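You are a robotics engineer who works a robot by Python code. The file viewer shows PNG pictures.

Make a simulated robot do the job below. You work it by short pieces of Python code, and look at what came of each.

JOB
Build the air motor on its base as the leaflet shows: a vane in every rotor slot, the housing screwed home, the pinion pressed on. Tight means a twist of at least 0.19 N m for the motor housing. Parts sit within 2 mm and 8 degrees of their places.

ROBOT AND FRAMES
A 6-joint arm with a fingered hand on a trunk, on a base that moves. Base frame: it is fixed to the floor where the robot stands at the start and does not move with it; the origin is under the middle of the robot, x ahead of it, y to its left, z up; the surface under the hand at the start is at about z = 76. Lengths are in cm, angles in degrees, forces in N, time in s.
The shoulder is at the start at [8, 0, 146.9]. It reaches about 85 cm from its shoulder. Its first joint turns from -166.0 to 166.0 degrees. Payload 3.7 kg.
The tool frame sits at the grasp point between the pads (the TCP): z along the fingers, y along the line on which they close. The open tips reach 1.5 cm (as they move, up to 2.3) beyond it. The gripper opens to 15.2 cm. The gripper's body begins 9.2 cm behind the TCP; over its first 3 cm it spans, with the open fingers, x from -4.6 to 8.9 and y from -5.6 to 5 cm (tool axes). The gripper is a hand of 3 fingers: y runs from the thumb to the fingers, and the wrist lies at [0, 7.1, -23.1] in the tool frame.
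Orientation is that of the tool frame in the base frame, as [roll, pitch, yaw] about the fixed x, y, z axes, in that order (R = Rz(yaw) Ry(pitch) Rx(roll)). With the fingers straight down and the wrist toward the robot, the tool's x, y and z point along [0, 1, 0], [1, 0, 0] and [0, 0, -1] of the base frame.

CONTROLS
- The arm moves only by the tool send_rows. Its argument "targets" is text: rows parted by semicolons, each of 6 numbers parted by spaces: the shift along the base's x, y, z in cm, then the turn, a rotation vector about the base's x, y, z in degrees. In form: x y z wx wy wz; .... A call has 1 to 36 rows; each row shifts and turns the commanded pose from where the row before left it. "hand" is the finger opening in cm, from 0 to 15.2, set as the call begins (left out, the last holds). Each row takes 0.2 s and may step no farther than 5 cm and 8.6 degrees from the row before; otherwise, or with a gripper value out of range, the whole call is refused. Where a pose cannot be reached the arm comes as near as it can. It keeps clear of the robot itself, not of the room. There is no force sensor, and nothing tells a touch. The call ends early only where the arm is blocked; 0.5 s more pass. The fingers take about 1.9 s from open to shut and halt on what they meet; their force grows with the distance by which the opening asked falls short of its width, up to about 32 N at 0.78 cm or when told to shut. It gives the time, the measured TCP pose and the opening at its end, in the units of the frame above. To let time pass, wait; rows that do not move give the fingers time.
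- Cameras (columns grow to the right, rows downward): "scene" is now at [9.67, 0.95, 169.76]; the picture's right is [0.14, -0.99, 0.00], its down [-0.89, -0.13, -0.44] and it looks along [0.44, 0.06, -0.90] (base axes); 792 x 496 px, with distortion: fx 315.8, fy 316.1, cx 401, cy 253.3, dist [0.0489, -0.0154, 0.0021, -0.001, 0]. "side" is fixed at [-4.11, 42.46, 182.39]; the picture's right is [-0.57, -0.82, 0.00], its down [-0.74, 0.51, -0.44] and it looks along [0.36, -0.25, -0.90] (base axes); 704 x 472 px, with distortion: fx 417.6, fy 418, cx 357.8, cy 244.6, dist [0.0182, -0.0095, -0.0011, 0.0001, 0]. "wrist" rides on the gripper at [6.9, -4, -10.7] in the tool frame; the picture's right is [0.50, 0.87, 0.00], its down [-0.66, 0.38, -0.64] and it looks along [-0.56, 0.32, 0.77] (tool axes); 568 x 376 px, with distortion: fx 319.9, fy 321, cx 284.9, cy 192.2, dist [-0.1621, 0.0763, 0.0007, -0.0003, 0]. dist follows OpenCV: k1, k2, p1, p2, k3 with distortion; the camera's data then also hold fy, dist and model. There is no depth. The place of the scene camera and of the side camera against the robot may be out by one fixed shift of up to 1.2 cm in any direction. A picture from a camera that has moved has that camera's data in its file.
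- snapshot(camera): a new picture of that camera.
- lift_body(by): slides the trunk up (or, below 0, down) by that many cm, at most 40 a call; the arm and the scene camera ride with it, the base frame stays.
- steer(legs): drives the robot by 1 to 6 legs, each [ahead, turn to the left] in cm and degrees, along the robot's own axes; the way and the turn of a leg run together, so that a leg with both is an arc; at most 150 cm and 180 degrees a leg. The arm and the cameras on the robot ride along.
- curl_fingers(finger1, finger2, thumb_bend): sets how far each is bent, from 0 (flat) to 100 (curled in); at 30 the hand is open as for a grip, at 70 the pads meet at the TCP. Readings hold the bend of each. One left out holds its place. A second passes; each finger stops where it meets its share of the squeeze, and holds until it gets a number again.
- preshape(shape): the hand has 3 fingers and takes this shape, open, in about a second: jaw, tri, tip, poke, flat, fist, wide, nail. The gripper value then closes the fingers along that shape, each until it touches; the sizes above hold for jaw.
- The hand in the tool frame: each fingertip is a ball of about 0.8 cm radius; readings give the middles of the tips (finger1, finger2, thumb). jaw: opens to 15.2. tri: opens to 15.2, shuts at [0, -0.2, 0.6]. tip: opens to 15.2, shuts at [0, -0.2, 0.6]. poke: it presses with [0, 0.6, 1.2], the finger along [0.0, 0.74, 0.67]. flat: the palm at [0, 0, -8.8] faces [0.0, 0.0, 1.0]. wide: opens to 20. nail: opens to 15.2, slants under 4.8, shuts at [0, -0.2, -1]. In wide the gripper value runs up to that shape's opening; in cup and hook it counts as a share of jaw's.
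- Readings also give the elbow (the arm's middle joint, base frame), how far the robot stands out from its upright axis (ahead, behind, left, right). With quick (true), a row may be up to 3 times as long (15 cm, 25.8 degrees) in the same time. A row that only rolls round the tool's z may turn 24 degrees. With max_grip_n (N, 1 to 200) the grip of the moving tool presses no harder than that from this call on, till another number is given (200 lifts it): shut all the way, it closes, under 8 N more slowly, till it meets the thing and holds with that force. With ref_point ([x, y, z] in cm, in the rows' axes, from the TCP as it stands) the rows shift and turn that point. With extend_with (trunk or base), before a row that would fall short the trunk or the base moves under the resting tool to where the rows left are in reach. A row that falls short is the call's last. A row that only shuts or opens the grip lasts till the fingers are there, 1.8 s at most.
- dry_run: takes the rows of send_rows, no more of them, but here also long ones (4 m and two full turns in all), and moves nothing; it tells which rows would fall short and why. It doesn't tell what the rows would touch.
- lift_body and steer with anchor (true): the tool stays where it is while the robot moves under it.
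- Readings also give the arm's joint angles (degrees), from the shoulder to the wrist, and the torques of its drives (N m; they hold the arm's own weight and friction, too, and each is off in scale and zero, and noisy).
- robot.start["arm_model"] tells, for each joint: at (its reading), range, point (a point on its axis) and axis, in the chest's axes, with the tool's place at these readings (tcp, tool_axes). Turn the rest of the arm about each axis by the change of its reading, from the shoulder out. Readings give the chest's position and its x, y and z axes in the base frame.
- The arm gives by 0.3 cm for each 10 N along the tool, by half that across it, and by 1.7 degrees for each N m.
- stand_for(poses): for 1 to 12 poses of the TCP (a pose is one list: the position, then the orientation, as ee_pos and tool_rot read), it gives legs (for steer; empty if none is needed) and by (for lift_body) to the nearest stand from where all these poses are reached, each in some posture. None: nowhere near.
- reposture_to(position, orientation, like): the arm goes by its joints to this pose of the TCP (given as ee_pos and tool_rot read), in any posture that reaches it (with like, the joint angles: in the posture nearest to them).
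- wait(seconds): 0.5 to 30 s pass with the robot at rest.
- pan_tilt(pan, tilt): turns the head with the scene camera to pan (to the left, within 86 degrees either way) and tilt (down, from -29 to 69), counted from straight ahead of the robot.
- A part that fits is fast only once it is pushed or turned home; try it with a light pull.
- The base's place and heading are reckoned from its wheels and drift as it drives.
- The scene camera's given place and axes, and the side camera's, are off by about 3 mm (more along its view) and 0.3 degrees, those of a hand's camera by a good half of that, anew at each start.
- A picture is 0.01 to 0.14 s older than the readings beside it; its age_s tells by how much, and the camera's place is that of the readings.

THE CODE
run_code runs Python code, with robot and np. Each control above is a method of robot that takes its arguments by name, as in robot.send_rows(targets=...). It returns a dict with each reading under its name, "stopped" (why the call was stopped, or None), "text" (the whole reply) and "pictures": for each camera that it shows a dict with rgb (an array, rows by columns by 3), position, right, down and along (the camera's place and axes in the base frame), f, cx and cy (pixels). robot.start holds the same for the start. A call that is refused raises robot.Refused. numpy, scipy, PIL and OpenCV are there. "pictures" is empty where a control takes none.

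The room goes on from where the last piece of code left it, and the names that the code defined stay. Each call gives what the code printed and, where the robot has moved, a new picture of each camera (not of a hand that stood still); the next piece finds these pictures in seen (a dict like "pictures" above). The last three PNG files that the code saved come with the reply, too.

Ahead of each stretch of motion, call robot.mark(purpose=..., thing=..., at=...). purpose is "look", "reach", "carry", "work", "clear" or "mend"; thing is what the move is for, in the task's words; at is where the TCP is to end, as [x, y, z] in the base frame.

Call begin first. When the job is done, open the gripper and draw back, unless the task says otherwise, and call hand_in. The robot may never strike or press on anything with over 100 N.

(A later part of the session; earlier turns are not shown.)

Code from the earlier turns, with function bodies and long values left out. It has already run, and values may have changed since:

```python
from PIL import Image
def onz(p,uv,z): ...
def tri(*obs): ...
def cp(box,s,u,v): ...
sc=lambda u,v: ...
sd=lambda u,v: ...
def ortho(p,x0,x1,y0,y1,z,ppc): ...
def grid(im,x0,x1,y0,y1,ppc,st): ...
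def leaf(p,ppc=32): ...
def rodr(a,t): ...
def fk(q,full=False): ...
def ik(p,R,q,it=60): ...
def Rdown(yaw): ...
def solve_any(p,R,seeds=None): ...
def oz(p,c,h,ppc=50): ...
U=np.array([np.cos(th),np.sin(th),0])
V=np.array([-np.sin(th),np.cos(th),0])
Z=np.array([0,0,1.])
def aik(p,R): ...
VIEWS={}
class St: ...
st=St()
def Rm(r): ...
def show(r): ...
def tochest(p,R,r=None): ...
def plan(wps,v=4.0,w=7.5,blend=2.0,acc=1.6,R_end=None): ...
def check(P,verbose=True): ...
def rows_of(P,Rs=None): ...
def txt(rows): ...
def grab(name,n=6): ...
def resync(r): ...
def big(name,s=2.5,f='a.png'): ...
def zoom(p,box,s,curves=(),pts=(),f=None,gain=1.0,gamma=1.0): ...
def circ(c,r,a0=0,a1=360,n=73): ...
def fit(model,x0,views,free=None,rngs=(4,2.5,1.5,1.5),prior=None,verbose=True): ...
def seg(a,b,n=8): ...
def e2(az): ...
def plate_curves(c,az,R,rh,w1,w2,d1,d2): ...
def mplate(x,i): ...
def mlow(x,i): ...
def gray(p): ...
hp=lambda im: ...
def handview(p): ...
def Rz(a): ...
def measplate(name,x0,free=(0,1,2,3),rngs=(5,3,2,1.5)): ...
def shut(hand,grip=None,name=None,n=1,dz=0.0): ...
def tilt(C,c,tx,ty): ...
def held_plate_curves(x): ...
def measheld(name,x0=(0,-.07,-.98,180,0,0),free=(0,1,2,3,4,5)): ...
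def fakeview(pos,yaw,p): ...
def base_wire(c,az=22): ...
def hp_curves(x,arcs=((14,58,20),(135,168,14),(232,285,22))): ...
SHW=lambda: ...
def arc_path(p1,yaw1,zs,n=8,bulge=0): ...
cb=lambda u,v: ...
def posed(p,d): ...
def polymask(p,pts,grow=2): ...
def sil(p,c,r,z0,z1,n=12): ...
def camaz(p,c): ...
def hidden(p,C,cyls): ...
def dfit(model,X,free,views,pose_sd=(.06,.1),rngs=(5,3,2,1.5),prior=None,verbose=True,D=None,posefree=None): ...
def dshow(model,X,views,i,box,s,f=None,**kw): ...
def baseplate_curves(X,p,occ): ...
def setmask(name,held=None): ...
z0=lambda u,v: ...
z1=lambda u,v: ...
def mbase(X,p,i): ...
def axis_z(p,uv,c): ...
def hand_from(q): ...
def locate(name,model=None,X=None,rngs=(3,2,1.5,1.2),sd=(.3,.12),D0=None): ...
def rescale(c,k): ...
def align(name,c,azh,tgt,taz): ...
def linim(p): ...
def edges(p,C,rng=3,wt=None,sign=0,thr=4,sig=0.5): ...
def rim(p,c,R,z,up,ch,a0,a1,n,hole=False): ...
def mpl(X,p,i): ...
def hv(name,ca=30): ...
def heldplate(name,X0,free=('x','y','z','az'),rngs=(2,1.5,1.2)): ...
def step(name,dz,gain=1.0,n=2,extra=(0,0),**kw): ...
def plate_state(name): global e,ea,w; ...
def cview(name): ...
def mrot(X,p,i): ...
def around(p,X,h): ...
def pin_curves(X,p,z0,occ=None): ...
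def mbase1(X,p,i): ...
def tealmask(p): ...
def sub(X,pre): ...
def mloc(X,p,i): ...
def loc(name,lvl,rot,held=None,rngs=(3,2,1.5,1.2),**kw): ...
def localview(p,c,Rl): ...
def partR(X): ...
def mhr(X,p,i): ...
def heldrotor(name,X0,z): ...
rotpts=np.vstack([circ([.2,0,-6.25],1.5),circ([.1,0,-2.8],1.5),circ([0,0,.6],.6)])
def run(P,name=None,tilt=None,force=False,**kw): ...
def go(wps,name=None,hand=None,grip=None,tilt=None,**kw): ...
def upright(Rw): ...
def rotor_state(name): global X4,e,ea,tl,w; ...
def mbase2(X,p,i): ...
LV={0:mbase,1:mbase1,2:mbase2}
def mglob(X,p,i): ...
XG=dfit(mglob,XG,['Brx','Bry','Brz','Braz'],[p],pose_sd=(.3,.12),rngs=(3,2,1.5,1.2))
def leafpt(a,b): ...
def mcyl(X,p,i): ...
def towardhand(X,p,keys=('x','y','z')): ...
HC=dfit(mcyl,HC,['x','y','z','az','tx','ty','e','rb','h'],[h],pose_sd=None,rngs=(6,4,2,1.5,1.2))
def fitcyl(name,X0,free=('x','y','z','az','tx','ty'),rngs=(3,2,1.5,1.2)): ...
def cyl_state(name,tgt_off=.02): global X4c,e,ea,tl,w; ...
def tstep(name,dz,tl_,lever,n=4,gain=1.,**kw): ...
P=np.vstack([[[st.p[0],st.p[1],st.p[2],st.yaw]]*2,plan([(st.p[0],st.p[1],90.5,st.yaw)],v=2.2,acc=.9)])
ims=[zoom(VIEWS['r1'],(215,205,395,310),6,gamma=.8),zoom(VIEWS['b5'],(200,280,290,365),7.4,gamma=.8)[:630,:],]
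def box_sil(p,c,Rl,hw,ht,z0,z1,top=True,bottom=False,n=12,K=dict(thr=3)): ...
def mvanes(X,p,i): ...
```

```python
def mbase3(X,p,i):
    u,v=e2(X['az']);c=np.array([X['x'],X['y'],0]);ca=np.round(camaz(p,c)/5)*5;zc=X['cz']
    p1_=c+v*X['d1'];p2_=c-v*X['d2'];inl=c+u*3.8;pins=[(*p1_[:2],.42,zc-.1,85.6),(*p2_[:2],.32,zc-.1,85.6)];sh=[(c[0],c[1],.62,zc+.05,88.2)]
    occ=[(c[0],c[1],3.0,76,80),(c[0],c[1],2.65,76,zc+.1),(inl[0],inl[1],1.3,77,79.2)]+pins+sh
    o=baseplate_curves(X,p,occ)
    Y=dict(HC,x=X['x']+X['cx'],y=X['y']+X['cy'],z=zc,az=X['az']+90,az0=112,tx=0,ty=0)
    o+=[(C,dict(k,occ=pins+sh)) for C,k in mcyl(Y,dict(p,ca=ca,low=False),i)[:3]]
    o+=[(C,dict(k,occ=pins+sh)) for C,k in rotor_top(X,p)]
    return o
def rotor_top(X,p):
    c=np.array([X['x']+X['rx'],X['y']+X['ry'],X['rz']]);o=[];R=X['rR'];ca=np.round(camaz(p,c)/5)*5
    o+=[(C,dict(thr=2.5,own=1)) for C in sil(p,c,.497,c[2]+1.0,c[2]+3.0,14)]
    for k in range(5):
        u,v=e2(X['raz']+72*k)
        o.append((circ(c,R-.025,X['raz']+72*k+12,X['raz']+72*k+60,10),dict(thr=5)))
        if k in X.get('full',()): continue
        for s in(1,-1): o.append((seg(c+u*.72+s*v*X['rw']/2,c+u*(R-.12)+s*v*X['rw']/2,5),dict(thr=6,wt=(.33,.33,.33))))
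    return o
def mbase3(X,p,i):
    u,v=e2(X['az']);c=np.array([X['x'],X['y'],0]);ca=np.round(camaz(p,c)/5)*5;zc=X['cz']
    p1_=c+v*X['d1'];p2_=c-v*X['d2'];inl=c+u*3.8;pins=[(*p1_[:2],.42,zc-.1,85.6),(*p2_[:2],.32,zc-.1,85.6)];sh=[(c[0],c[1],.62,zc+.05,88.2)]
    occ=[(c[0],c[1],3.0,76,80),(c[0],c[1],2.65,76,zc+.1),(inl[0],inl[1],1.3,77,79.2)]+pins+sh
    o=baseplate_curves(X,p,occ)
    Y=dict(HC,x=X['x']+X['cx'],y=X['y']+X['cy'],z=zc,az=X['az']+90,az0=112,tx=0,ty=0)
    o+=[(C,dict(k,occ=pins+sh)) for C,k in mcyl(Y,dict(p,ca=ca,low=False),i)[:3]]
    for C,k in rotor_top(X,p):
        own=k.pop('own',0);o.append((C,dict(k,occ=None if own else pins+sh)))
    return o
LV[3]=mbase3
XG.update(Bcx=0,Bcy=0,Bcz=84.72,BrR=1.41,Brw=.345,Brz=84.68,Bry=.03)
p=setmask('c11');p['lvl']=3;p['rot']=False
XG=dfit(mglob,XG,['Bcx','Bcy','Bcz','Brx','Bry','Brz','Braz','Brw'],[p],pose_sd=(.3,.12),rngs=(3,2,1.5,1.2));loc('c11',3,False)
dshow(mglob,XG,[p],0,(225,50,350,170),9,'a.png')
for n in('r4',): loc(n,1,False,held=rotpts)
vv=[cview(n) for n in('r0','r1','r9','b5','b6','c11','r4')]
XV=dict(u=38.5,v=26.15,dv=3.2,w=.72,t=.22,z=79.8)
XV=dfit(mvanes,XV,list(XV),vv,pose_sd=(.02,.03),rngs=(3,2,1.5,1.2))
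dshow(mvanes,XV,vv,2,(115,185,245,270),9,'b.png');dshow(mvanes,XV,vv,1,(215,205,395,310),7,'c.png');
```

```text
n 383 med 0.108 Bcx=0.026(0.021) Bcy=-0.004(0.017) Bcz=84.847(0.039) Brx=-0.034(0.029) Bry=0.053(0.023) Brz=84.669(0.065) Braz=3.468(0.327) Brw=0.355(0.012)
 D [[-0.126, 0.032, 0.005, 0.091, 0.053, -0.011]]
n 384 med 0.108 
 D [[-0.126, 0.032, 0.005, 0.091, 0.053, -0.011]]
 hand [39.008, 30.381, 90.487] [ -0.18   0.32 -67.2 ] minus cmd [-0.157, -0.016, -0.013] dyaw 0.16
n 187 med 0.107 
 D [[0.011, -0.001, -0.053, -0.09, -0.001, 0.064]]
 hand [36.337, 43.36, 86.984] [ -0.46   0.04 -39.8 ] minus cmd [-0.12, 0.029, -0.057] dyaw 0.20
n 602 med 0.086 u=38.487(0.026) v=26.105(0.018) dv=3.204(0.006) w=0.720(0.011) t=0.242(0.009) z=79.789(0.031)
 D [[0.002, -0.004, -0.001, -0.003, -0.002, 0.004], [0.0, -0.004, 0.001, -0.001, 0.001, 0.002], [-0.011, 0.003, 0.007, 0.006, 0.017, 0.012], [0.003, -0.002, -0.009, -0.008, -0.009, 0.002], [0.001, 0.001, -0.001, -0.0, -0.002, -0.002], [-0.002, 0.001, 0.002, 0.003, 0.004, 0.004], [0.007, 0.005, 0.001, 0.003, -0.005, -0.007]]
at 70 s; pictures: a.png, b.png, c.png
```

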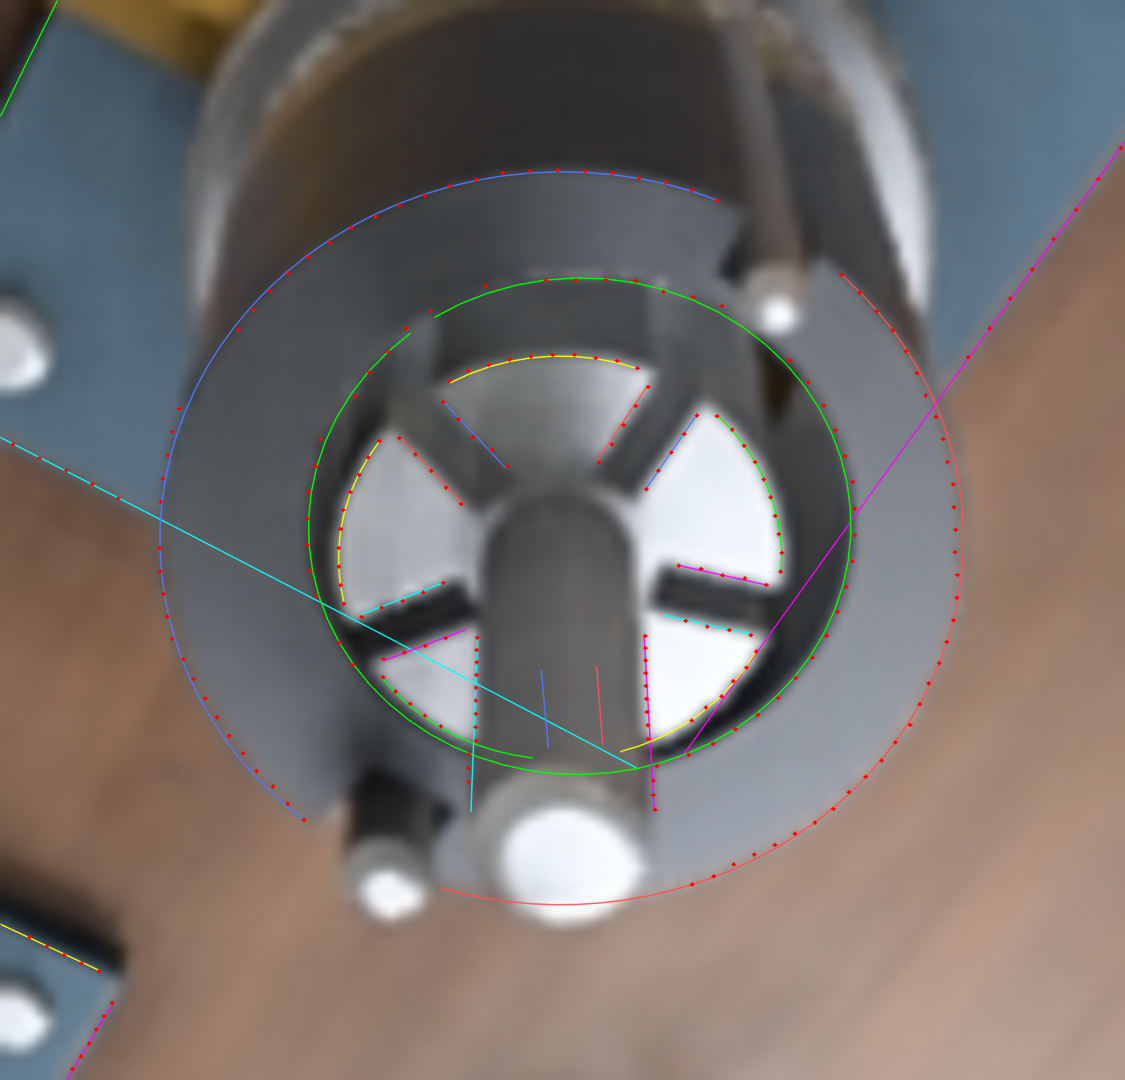

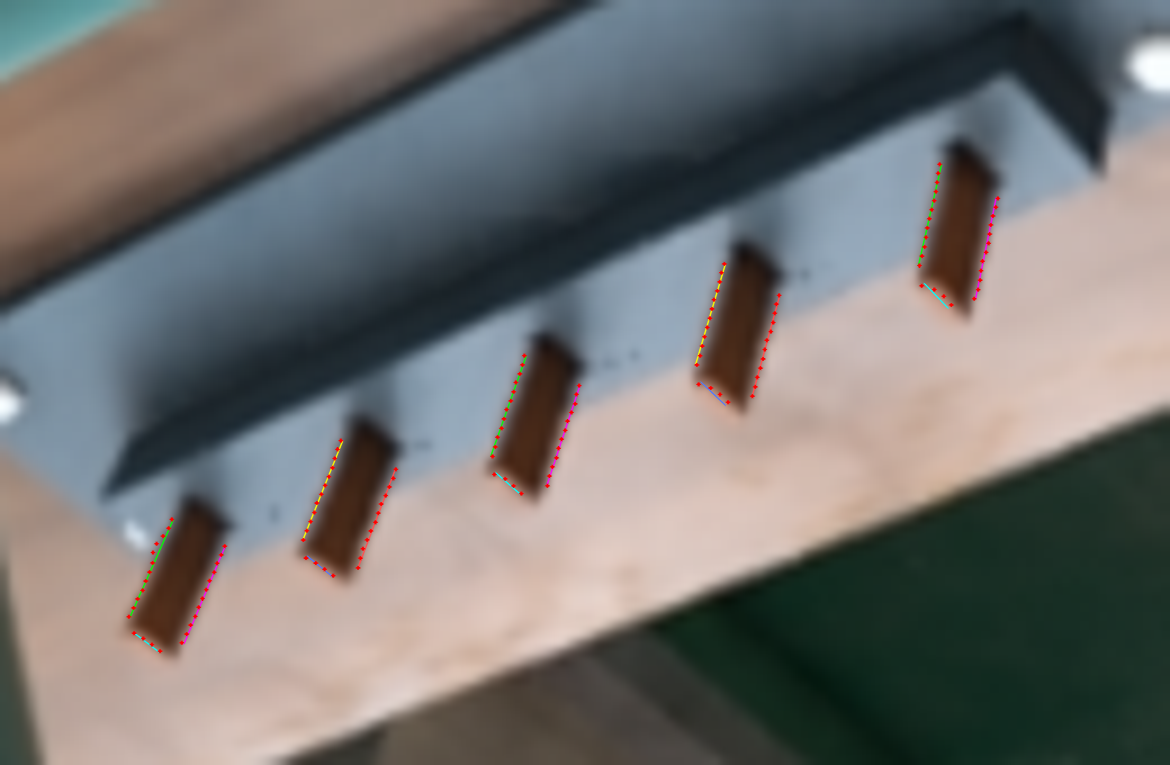

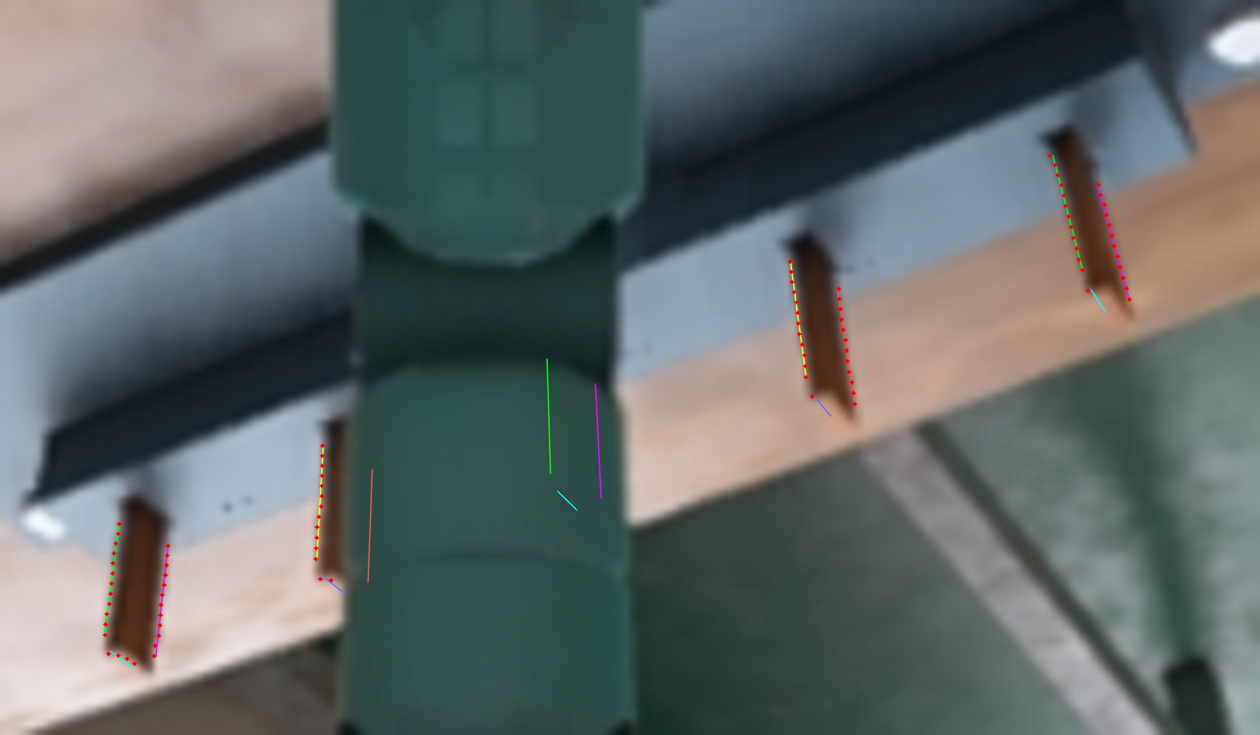

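```python
XB=sub(XG,'B');cB=np.array([XB['x'],XB['y'],0])
u22,v22=e2(22.0);CA=e2(30)[0];CL=e2(30)[1]
def vane_xy(k): return u22*XV['u']+v22*(XV['v']+k*XV['dv'])
HOFF=np.array([-.17,0.0,-.05])
t=vane_xy(0)-Rz(352)@(CA*.55)-HOFF
robot.mark(purpose='reach',thing='vane 1',at=[t[0],t[1],80.0])
r=go([(t[0],t[1],91.2,352)],v=4,w=8,grip=5)
r=robot.lift_body(by=-8);st.r=r;st.p=st.p+[0,0,-8];show(r)
def curl(name=None,**k):
    r=robot.curl_fingers(**k);st.r=r;show(r)
    if name: grab(name)
    return r
r=curl('v0',finger1=65,finger2=50,thumb_bend=65);big('v0')
```

```text
rows 10 min margin 16.1 at 9 end q [-114.17   10.83    0.     87.38  -15.37  -61.05 -155.91]
t 72.0 stop None ee [25.4, 38.34, 91.26] [179.7, -0.1, -7.9] w 6.96 | cmd [25.57 38.42 91.2 ] 352.0
  q [-114.4, 10.9, 0.0, 87.4, -15.4, -61.5, -155.8] tq [0.15, 8.28, -0.5, 3.01, -0.18, 0.82, -0.06] tips [[3.66, 2.07, 0.62], [-3.71, 2.27, 0.55], [0.01, -4.3, 0.61]] bend [52.0, 52.0, 52.0] chest [24.98, -2.35, 146.85] [24.69, -2.33, -10.8]
t 73.5 stop None ee [25.32, 38.3, 83.28] [179.7, 0.2, -8.1] w 6.96 | cmd [25.57 38.42 83.2 ] 352.0
  q [-114.4, 10.9, 0.0, 87.3, -15.4, -61.4, -155.7] tq [-0.26, 8.15, -0.47, 2.99, -0.35, 0.86, 0.0] tips [[3.66, 2.07, 0.62], [-3.71, 2.27, 0.55], [0.01, -4.3, 0.61]] bend [52.0, 52.0, 52.0] chest [24.97, -2.29, 138.8] [24.69, -2.33, -10.8]
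t 74.8 stop None ee [25.32, 38.31, 83.24] [179.7, 0.1, -8.1] w 4.68 | cmd [25.57 38.42 83.2 ] 352.0
  q [-114.4, 11.0, 0.0, 87.2, -15.4, -61.3, -155.6] tq [-0.21, 7.77, -0.49, 3.13, -0.26, 0.72, -0.04] tips [[3.25, 1.93, 0.79], [-4.0, 2.36, 0.57], [-0.02, -3.33, 0.81]] bend [54.0, 50.0, 59.0] chest [24.97, -2.29, 138.8] [24.69, -2.33, -10.8]
at 75 s; pictures: scene, wrist, side, a.png
```

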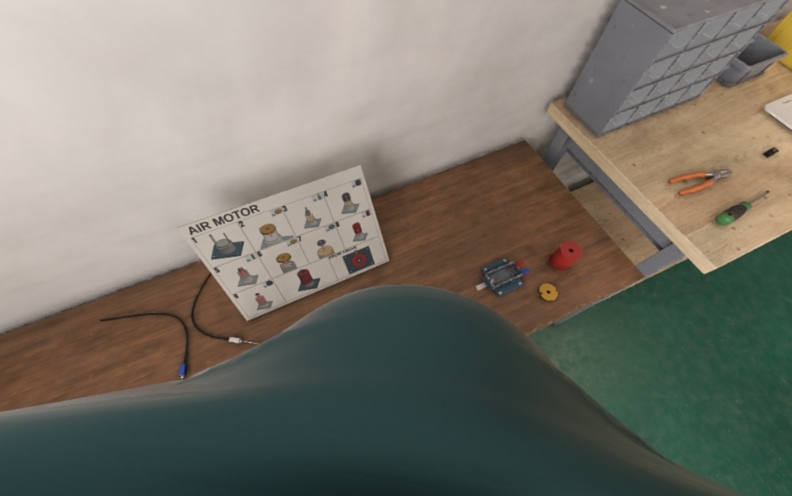

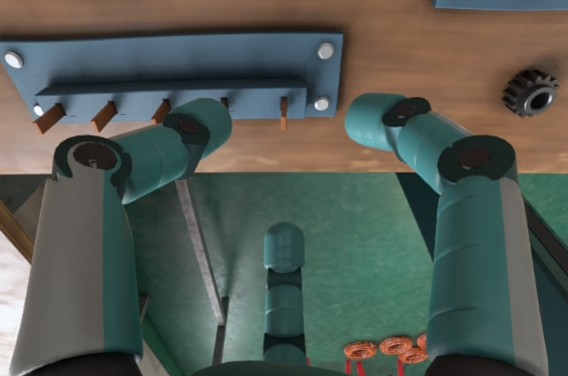

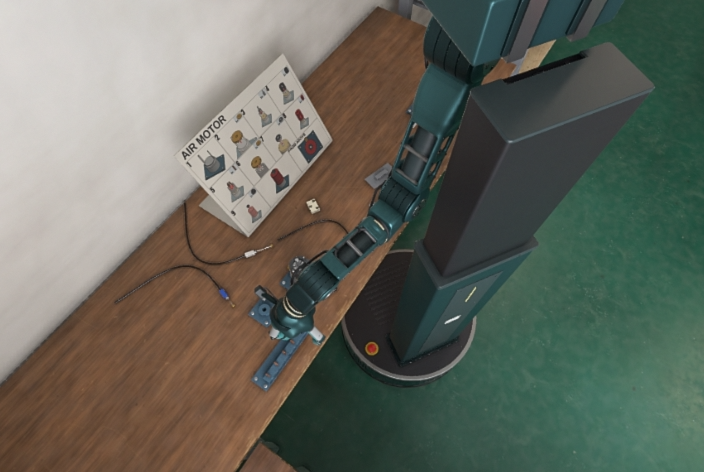

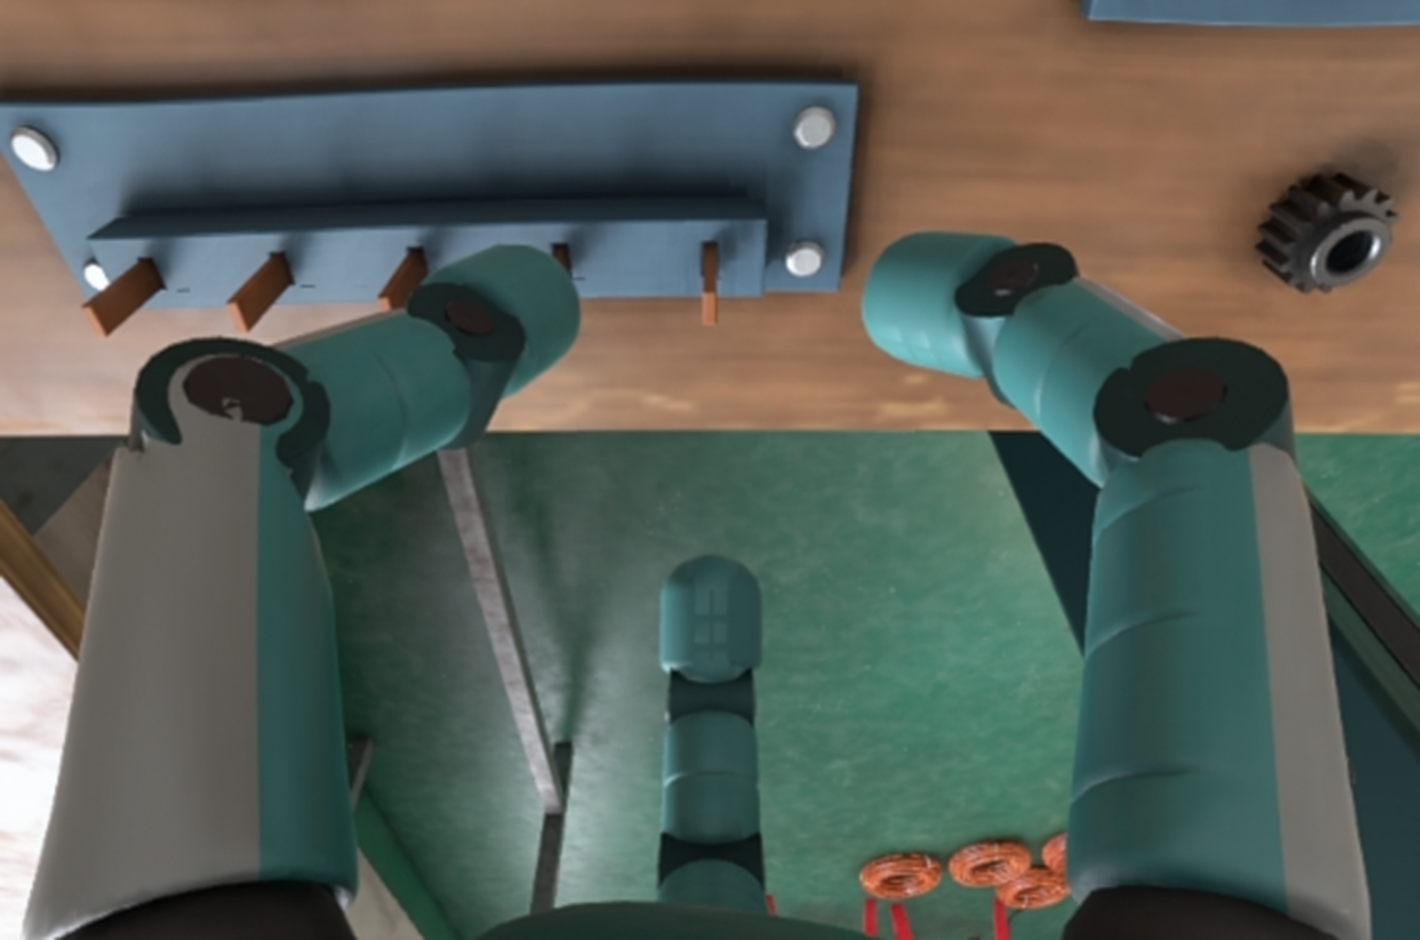

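```python
def mrack(X,p,i):
    K_=dict(sub(XG,'K'),az=22.0,zp=XG['Bzp']);u,v=e2(22.);blk=[(*(u*38.5+v*t)[:2],1.15,76,77.8) for t in np.arange(24.8,40.4,.5)]
    o=baseplate_curves(K_,p,blk);c=u*X['bu']+v*X['bv']+Z*X['bz']
    vs_=[(*vane_xy(k)[:2],.5,77.7,79.9) for k in p['vanes']]
    for n,t,h,l in((u,v,X['ba'],X['bb']),(-u,v,X['ba'],X['bb']),(v,u,X['bb'],X['ba']),(-v,u,X['bb'],X['ba'])):
        o.append((seg(c+n*h-t*(l-.15),c+n*h+t*(l-.15),40 if l>2 else 8),dict(thr=2.5,occ=vs_)))
    return o
p=setmask('v0');p['vanes']=range(5)
for uv in[(765,219),(762,294),(90,238)]: X=onz(p,cb(*uv),77.7);print(X@u22,X@v22)
r=go([(st.p[0],st.p[1],81.9,st.yaw)],'v1',v=.5,acc=.4,grip=16);big('v1')
```

```text
39.34079998690179 24.85457885439074
37.5794989582941 24.859951061699086
39.35802177202847 39.971823385925916
rows 4 min margin 16.2 at 0 end q [-114.17   10.75    0.     84.77  -15.8   -58.47 -155.07]
t 76.0 stop None ee [25.43, 38.38, 81.83] [179.7, 0.1, -8.1] w 1.63 | cmd [25.57 38.42 81.9 ] 352.0
  q [-114.3, 11.0, 0.0, 84.3, -15.8, -58.6, -154.8] tq [-0.36, 8.23, -0.5, 3.05, -0.29, 0.8, 0.0] tips [[1.58, 0.94, 0.63], [-4.0, 2.36, 0.57], [-0.11, -1.82, 0.6]] bend [65.0, 50.0, 65.0] chest [24.97, -2.29, 138.8] [24.69, -2.33, -10.8]
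at 76 s; pictures: scene, wrist, side, a.png
```

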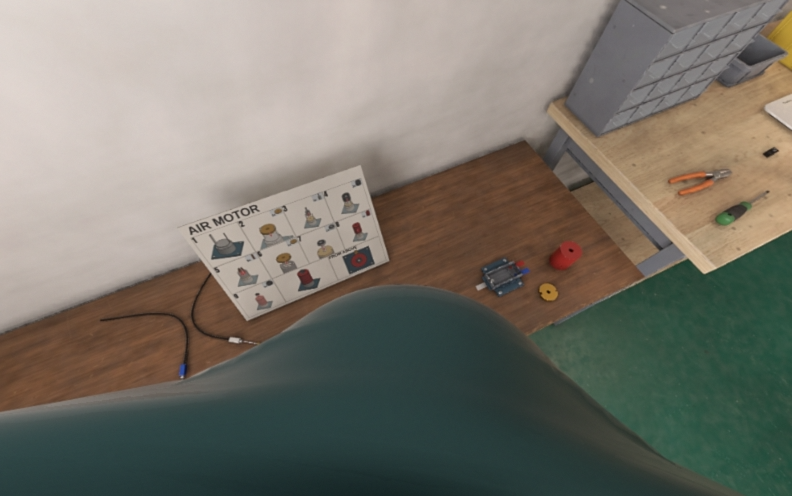

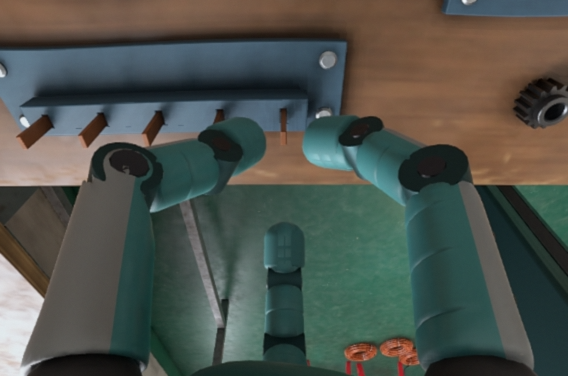

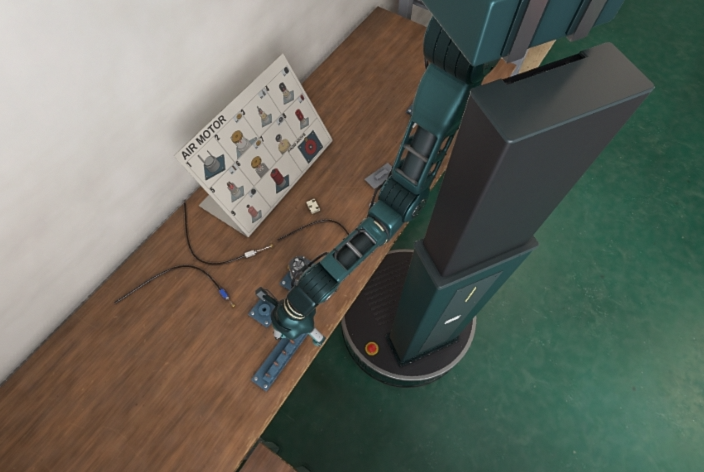

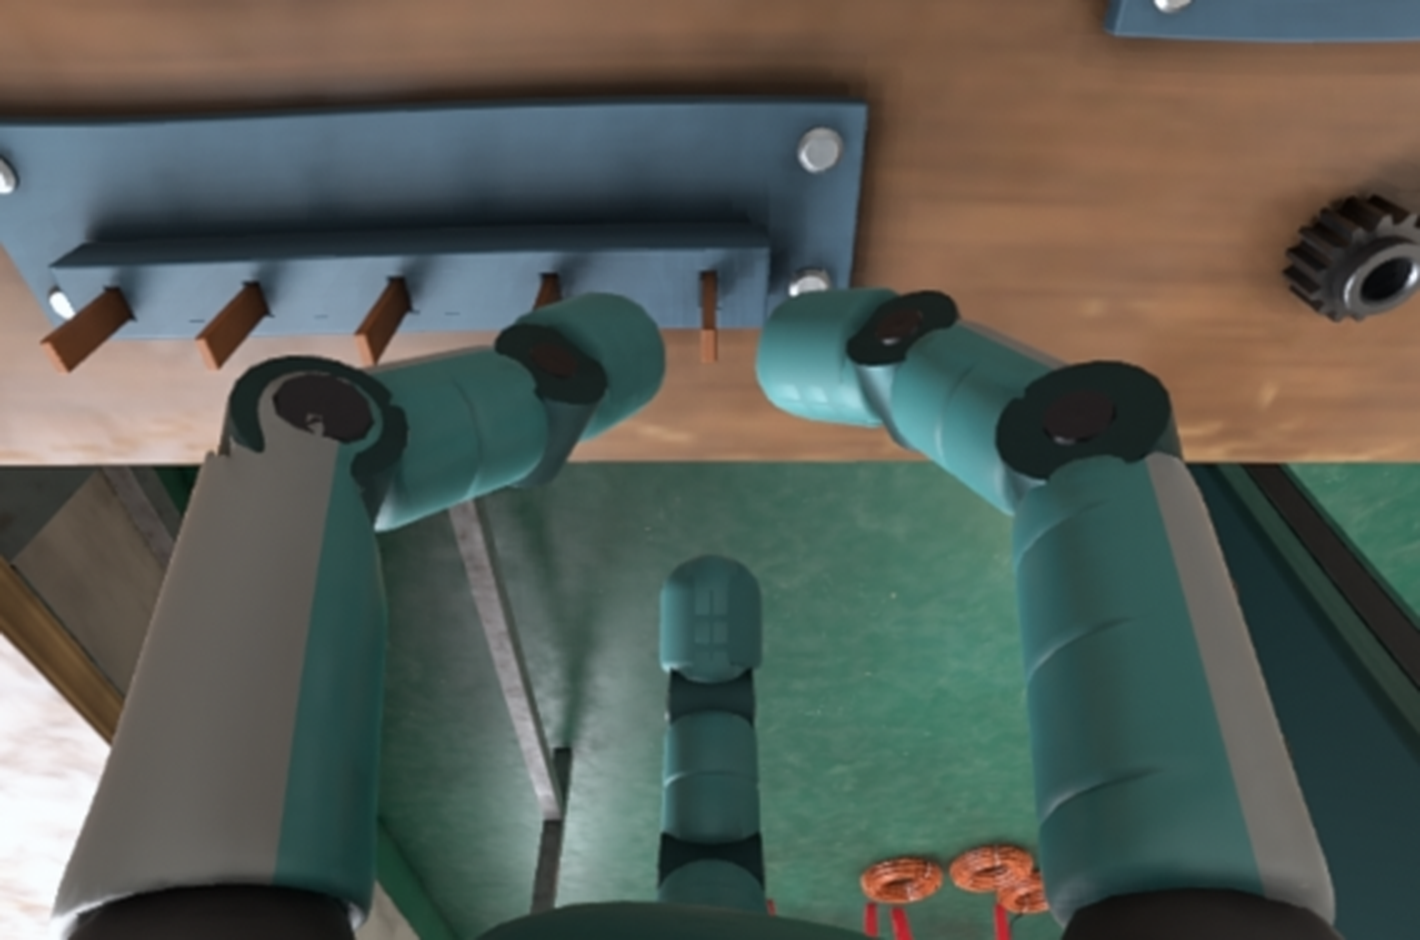

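```python
def vane_curves(p,c,Rl,z0,z1,w=.72,t=.242,topface=True):
    o=box_sil(p,c,Rl,w/2,t/2,z0,z1);cam=Rl.T@(np.array(p['position'])-c);su=np.sign(cam[0]);sv=np.sign(cam[1]);K=dict(thr=3)
    ex=[(seg([-su*w/2,-t*.25,z1],[-su*w/2,t*.25,z1],4),K),(seg([su*w/2,-t*.25,z1],[su*w/2,t*.25,z1],4),dict(thr=2,w=.5))]
    if abs(cam[1])>2: ex.append((seg([-w*.3,-sv*t/2,z1],[w*.3,-sv*t/2,z1],5),K))
    else: ex+=[(seg([-w*.35,s*t/2,z1],[w*.35,s*t/2,z1],4),K) for s in(1,-1)]
    return o+[(C@Rl.T+c,k) for C,k in ex]
def mrackv(X,p,i):
    o=mrack(X,p,i)
    for k in p['vanes']: o+=vane_curves(p,u22*X['u']+v22*(X['v']+k*X['dv']),Rz(22.),77.95,X['z'])
    B_=sub(XG,'B');o+=baseplate_curves(B_,p,None)[1:2]
    return o
XK=dict(XV,bu=38.47,bv=32.5,bz=77.7,ba=.88,bb=7.62)
kv=[setmask(n) for n in('v0','v1')]
for p in kv:p['vanes']=range(5)
XK=dfit(mrackv,XK,['bu','bv','bz','ba','bb','u','z'],kv,pose_sd=(.15,.12),rngs=(4,3,2,1.5,1.2),prior=lambda Y:[(Y['u']-38.487)/.03,(Y['z']-79.79)/.03])
dshow(mrackv,XK,kv,1,(0,20,360,160),4,'a.png')
def rackloc(name,vanes,**kw):
    p=setmask(name);p['vanes']=vanes;return locate(name,mrackv,XK,**kw)
def vane_xy(k): return u22*XK['u']+v22*(XK['v']+k*XK['dv'])
hp_,R=rackloc('v1',range(5))
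PINCH=CA*.55-CL*.015+Z*-.2
def pinch_err(hp_,R,k):
    c=R.T@(vane_xy(k)+Z*XK['z']-hp_);d=R@(c-PINCH);a=R@CA;ea=22-np.degrees(np.arctan2(a[1],a[0]));print(' vane top in hand: along %.3f lat %.3f z %.3f'%(c@CA,c@CL,c[2]),'move',d.round(3),'az err %.2f'%ea);return d,ea
d,ea=pinch_err(hp_,R,0)
r=go([(st.p[0]+d[0],st.p[1]+d[1],st.p[2]-.6,st.yaw+ea),(*(st.p+d),st.yaw+ea)],'v2',v=.9,acc=.45)
hp_,R=rackloc('v2',range(5));d,ea=pinch_err(hp_,R,0);zoom(VIEWS['v2'],(225,100,345,200),8,f='b.png');
```

```text
n 454 med 0.124 bu=38.983(0.152) bv=32.045(0.132) bz=78.861(0.322) ba=0.807(0.018) bb=7.016(0.155) u=38.473(0.011) z=79.805(0.022)
 D [[-0.044, 0.069, -0.135, 0.04, 0.033, -0.008], [0.078, -0.062, 0.054, 0.035, 0.012, 0.021]]
n 231 med 0.132 
 D [[0.078, -0.065, 0.054, 0.043, 0.01, 0.019]]
 hand [25.317, 38.328, 81.899] [-0.28  0.13 -8.07] minus cmd [-0.249, -0.088, -0.001] dyaw -0.07
 vane top in hand: along 0.651 lat 0.059 z -2.091 move [ 0.06  0.1  -1.89] az err 0.07
rows 4 min margin 17.0 at 0 end q [-114.03   11.14    0.     80.12  -16.44  -54.31 -153.89]
t 77.3 stop None ee [25.58, 38.41, 79.98] [179.7, 0.1, -8.1] w 1.63 | cmd [25.63 38.51 80.01] 352.1
  q [-114.1, 11.4, 0.0, 79.5, -16.5, -54.3, -153.6] tq [-0.29, 7.65, -0.51, 3.42, -0.27, 0.59, 0.0] tips [[1.58, 0.94, 0.63], [-4.0, 2.36, 0.57], [-0.11, -1.82, 0.6]] bend [65.0, 50.0, 65.0] chest [24.98, -2.3, 138.8] [24.69, -2.33, -10.8]
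n 139 med 0.167 
 D [[0.032, -0.05, 0.186, 0.099, 0.025, 0.147]]
 hand [25.39, 38.425, 80.06] [-0.23  0.06 -7.95] minus cmd [-0.237, -0.089, 0.051] dyaw -0.01
 vane top in hand: along 0.538 lat -0.010 z -0.253 move [-0.01 -0.   -0.05] az err -0.05
at 77 s; pictures: scene, wrist, side, a.png, b.png
```

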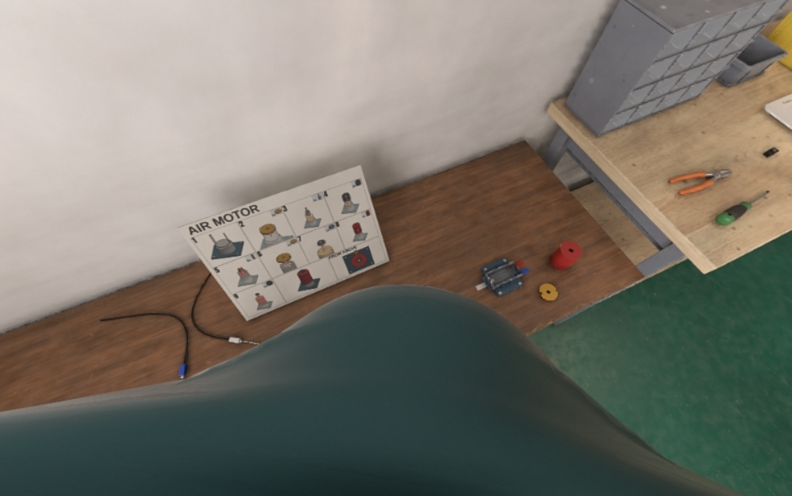

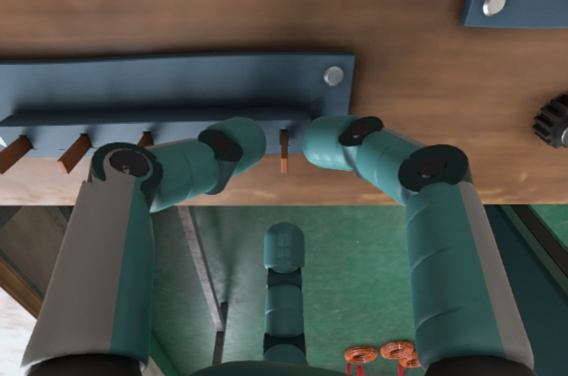

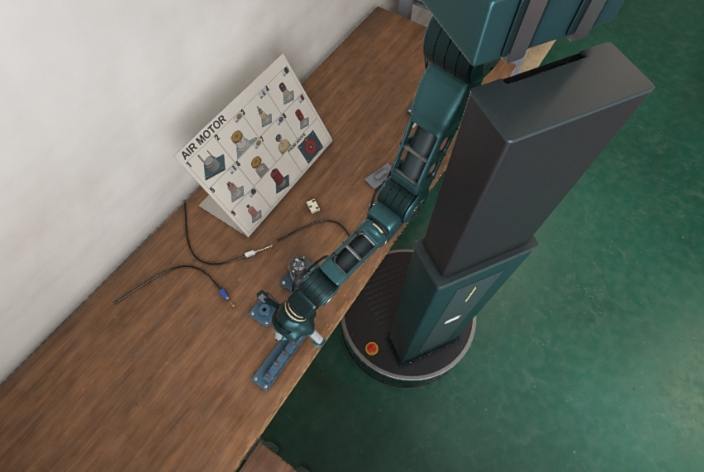

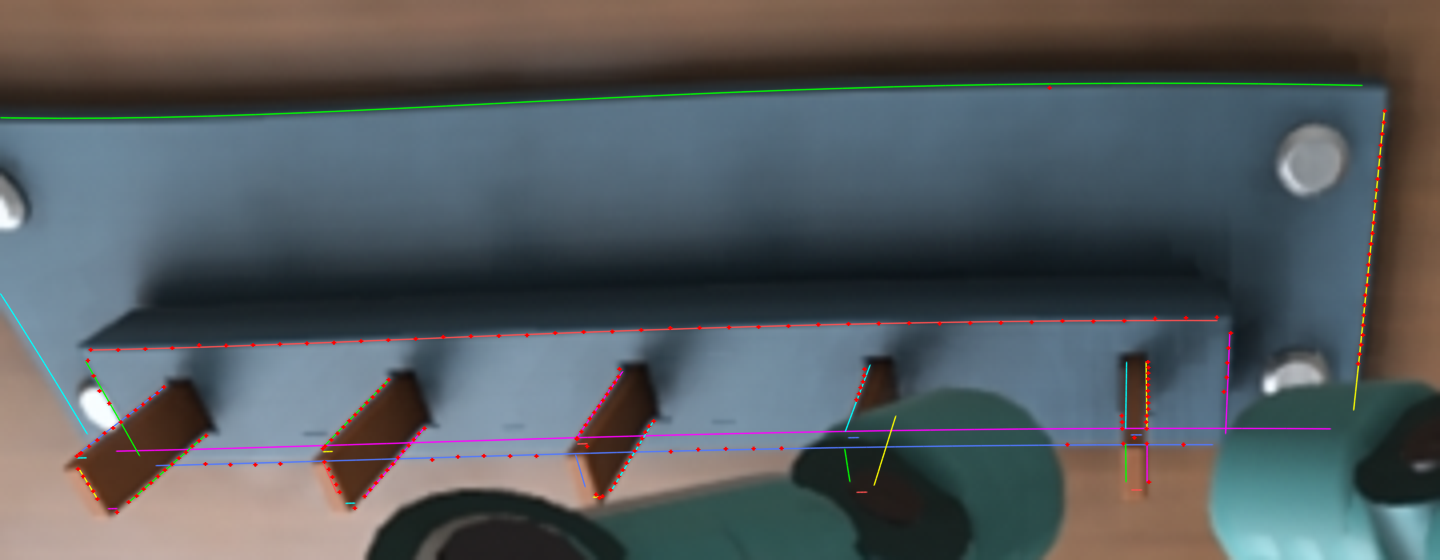

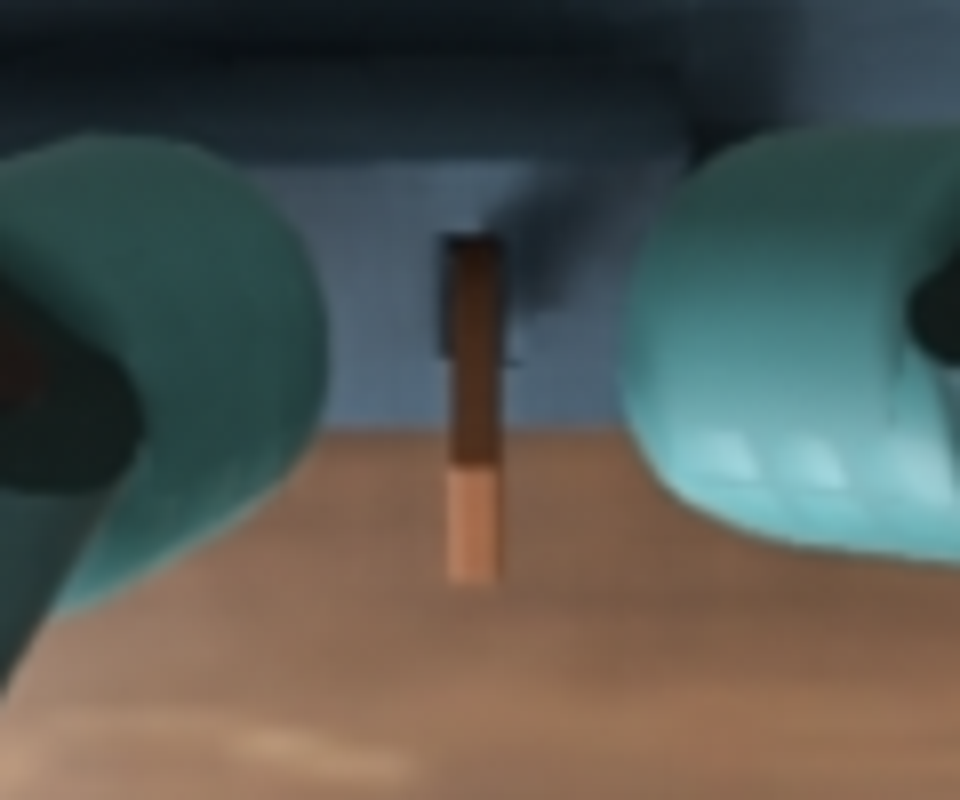

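```python
def mrackv(X,p,i):
    K_=dict(sub(XG,'K'),az=22.0,zp=XG['Bzp'],**{k[1:]:X[k] for k in('Kx','Ky','Ka','Kb')});blk=[(*(u22*38.5+v22*t)[:2],1.15,76,77.9) for t in np.arange(24.8,40.4,.5)]
    o=[(C,dict(k,wt=None) if j==0 and p.get('near') else k) for j,(C,k) in enumerate(baseplate_curves(K_,p,blk))]
    o+=mrack(X,p,i)[4:]
    for k in p['vanes']: o+=vane_curves(p,u22*X['u']+v22*(X['v']+k*X['dv']),Rz(22.),78.1,X['z'],w=X['w'])
    if p.get('near'): o+=baseplate_curves(sub(XG,'B'),p,None)[1:3]
    return o
XK=dict(XV,bu=38.47,bv=32.5,bz=77.75,ba=.88,bb=7.62,Kx=XG['Kx'],Ky=XG['Ky'],Ka=XG['Ka'],Kb=XG['Kb'],z=79.85)
kv=[cview(n) for n in('r0','r1','r9','b5','b6','c11')]
for p in kv:p['vanes']=range(5)
XK=dfit(mrackv,XK,['bu','bv','bz','ba','bb','u','v','z','w','dv'],kv,pose_sd=(.015,.02),rngs=(3,2,1.5,1.2))
dshow(mrackv,XK,kv,1,(185,165,405,310),6,'a.png')
def rackloc(name,vanes,rngs=(5,3,2,1.5,1.2),**kw):
    p=setmask(name);p['vanes']=vanes;p['near']=True;return locate(name,mrackv,XK,rngs=rngs,**kw)
for n in('v0','v1','v2'):
    hp_,R=rackloc(n,range(5));d,ea=pinch_err(hp_,R,0)
dshow(mrackv,XK,[VIEWS['v2']],0,(0,20,380,190),3.7,'b.png');dshow(mrackv,XK,[VIEWS['v2']],0,(245,100,325,190),10,'c.png');
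```

```text
n 1179 med 0.095 bu=38.451(0.021) bv=32.523(0.025) bz=77.674(0.024) ba=0.882(0.006) bb=7.556(0.018) u=38.488(0.015) v=26.107(0.010) z=79.784(0.017) w=0.724(0.007) dv=3.205(0.004)
 D [[0.001, -0.001, -0.004, 0.002, -0.002, 0.004], [-0.002, -0.001, -0.003, 0.001, -0.0, 0.002], [-0.003, -0.001, 0.005, 0.005, 0.008, 0.011], [0.001, 0.002, -0.003, 0.001, -0.002, 0.001], [0.003, 0.001, -0.0, 0.003, -0.001, -0.002], [0.001, -0.002, 0.002, 0.003, 0.002, 0.003]]
n 249 med 0.173 
 D [[-0.028, 0.073, -0.137, 0.025, 0.054, -0.049]]
 hand [25.271, 38.321, 83.123] [-0.37  0.2  -8.14] minus cmd [-0.295, -0.095, -0.077] dyaw -0.14
 vane top in hand: along 0.723 lat 0.058 z -3.334 move [ 0.12  0.11 -3.14] az err 0.14
n 248 med 0.171 
 D [[0.094, -0.057, -0.041, -0.044, 0.013, -0.06]]
 hand [25.328, 38.33, 81.809] [-0.37  0.12 -8.14] minus cmd [-0.238, -0.086, -0.091] dyaw -0.14
 vane top in hand: along 0.656 lat 0.067 z -2.021 move [ 0.06  0.1  -1.82] az err 0.15
n 150 med 0.201 
 D [[0.048, -0.07, -0.04, -0.025, 0.016, -0.05]]
 hand [25.398, 38.407, 79.839] [-0.36  0.03 -8.15] minus cmd [-0.229, -0.107, -0.17] dyaw -0.21
 vane top in hand: along 0.552 lat 0.013 z -0.053 move [-0.01  0.03  0.15] az err 0.15
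at 77 s; pictures: a.png, b.png, c.png
```

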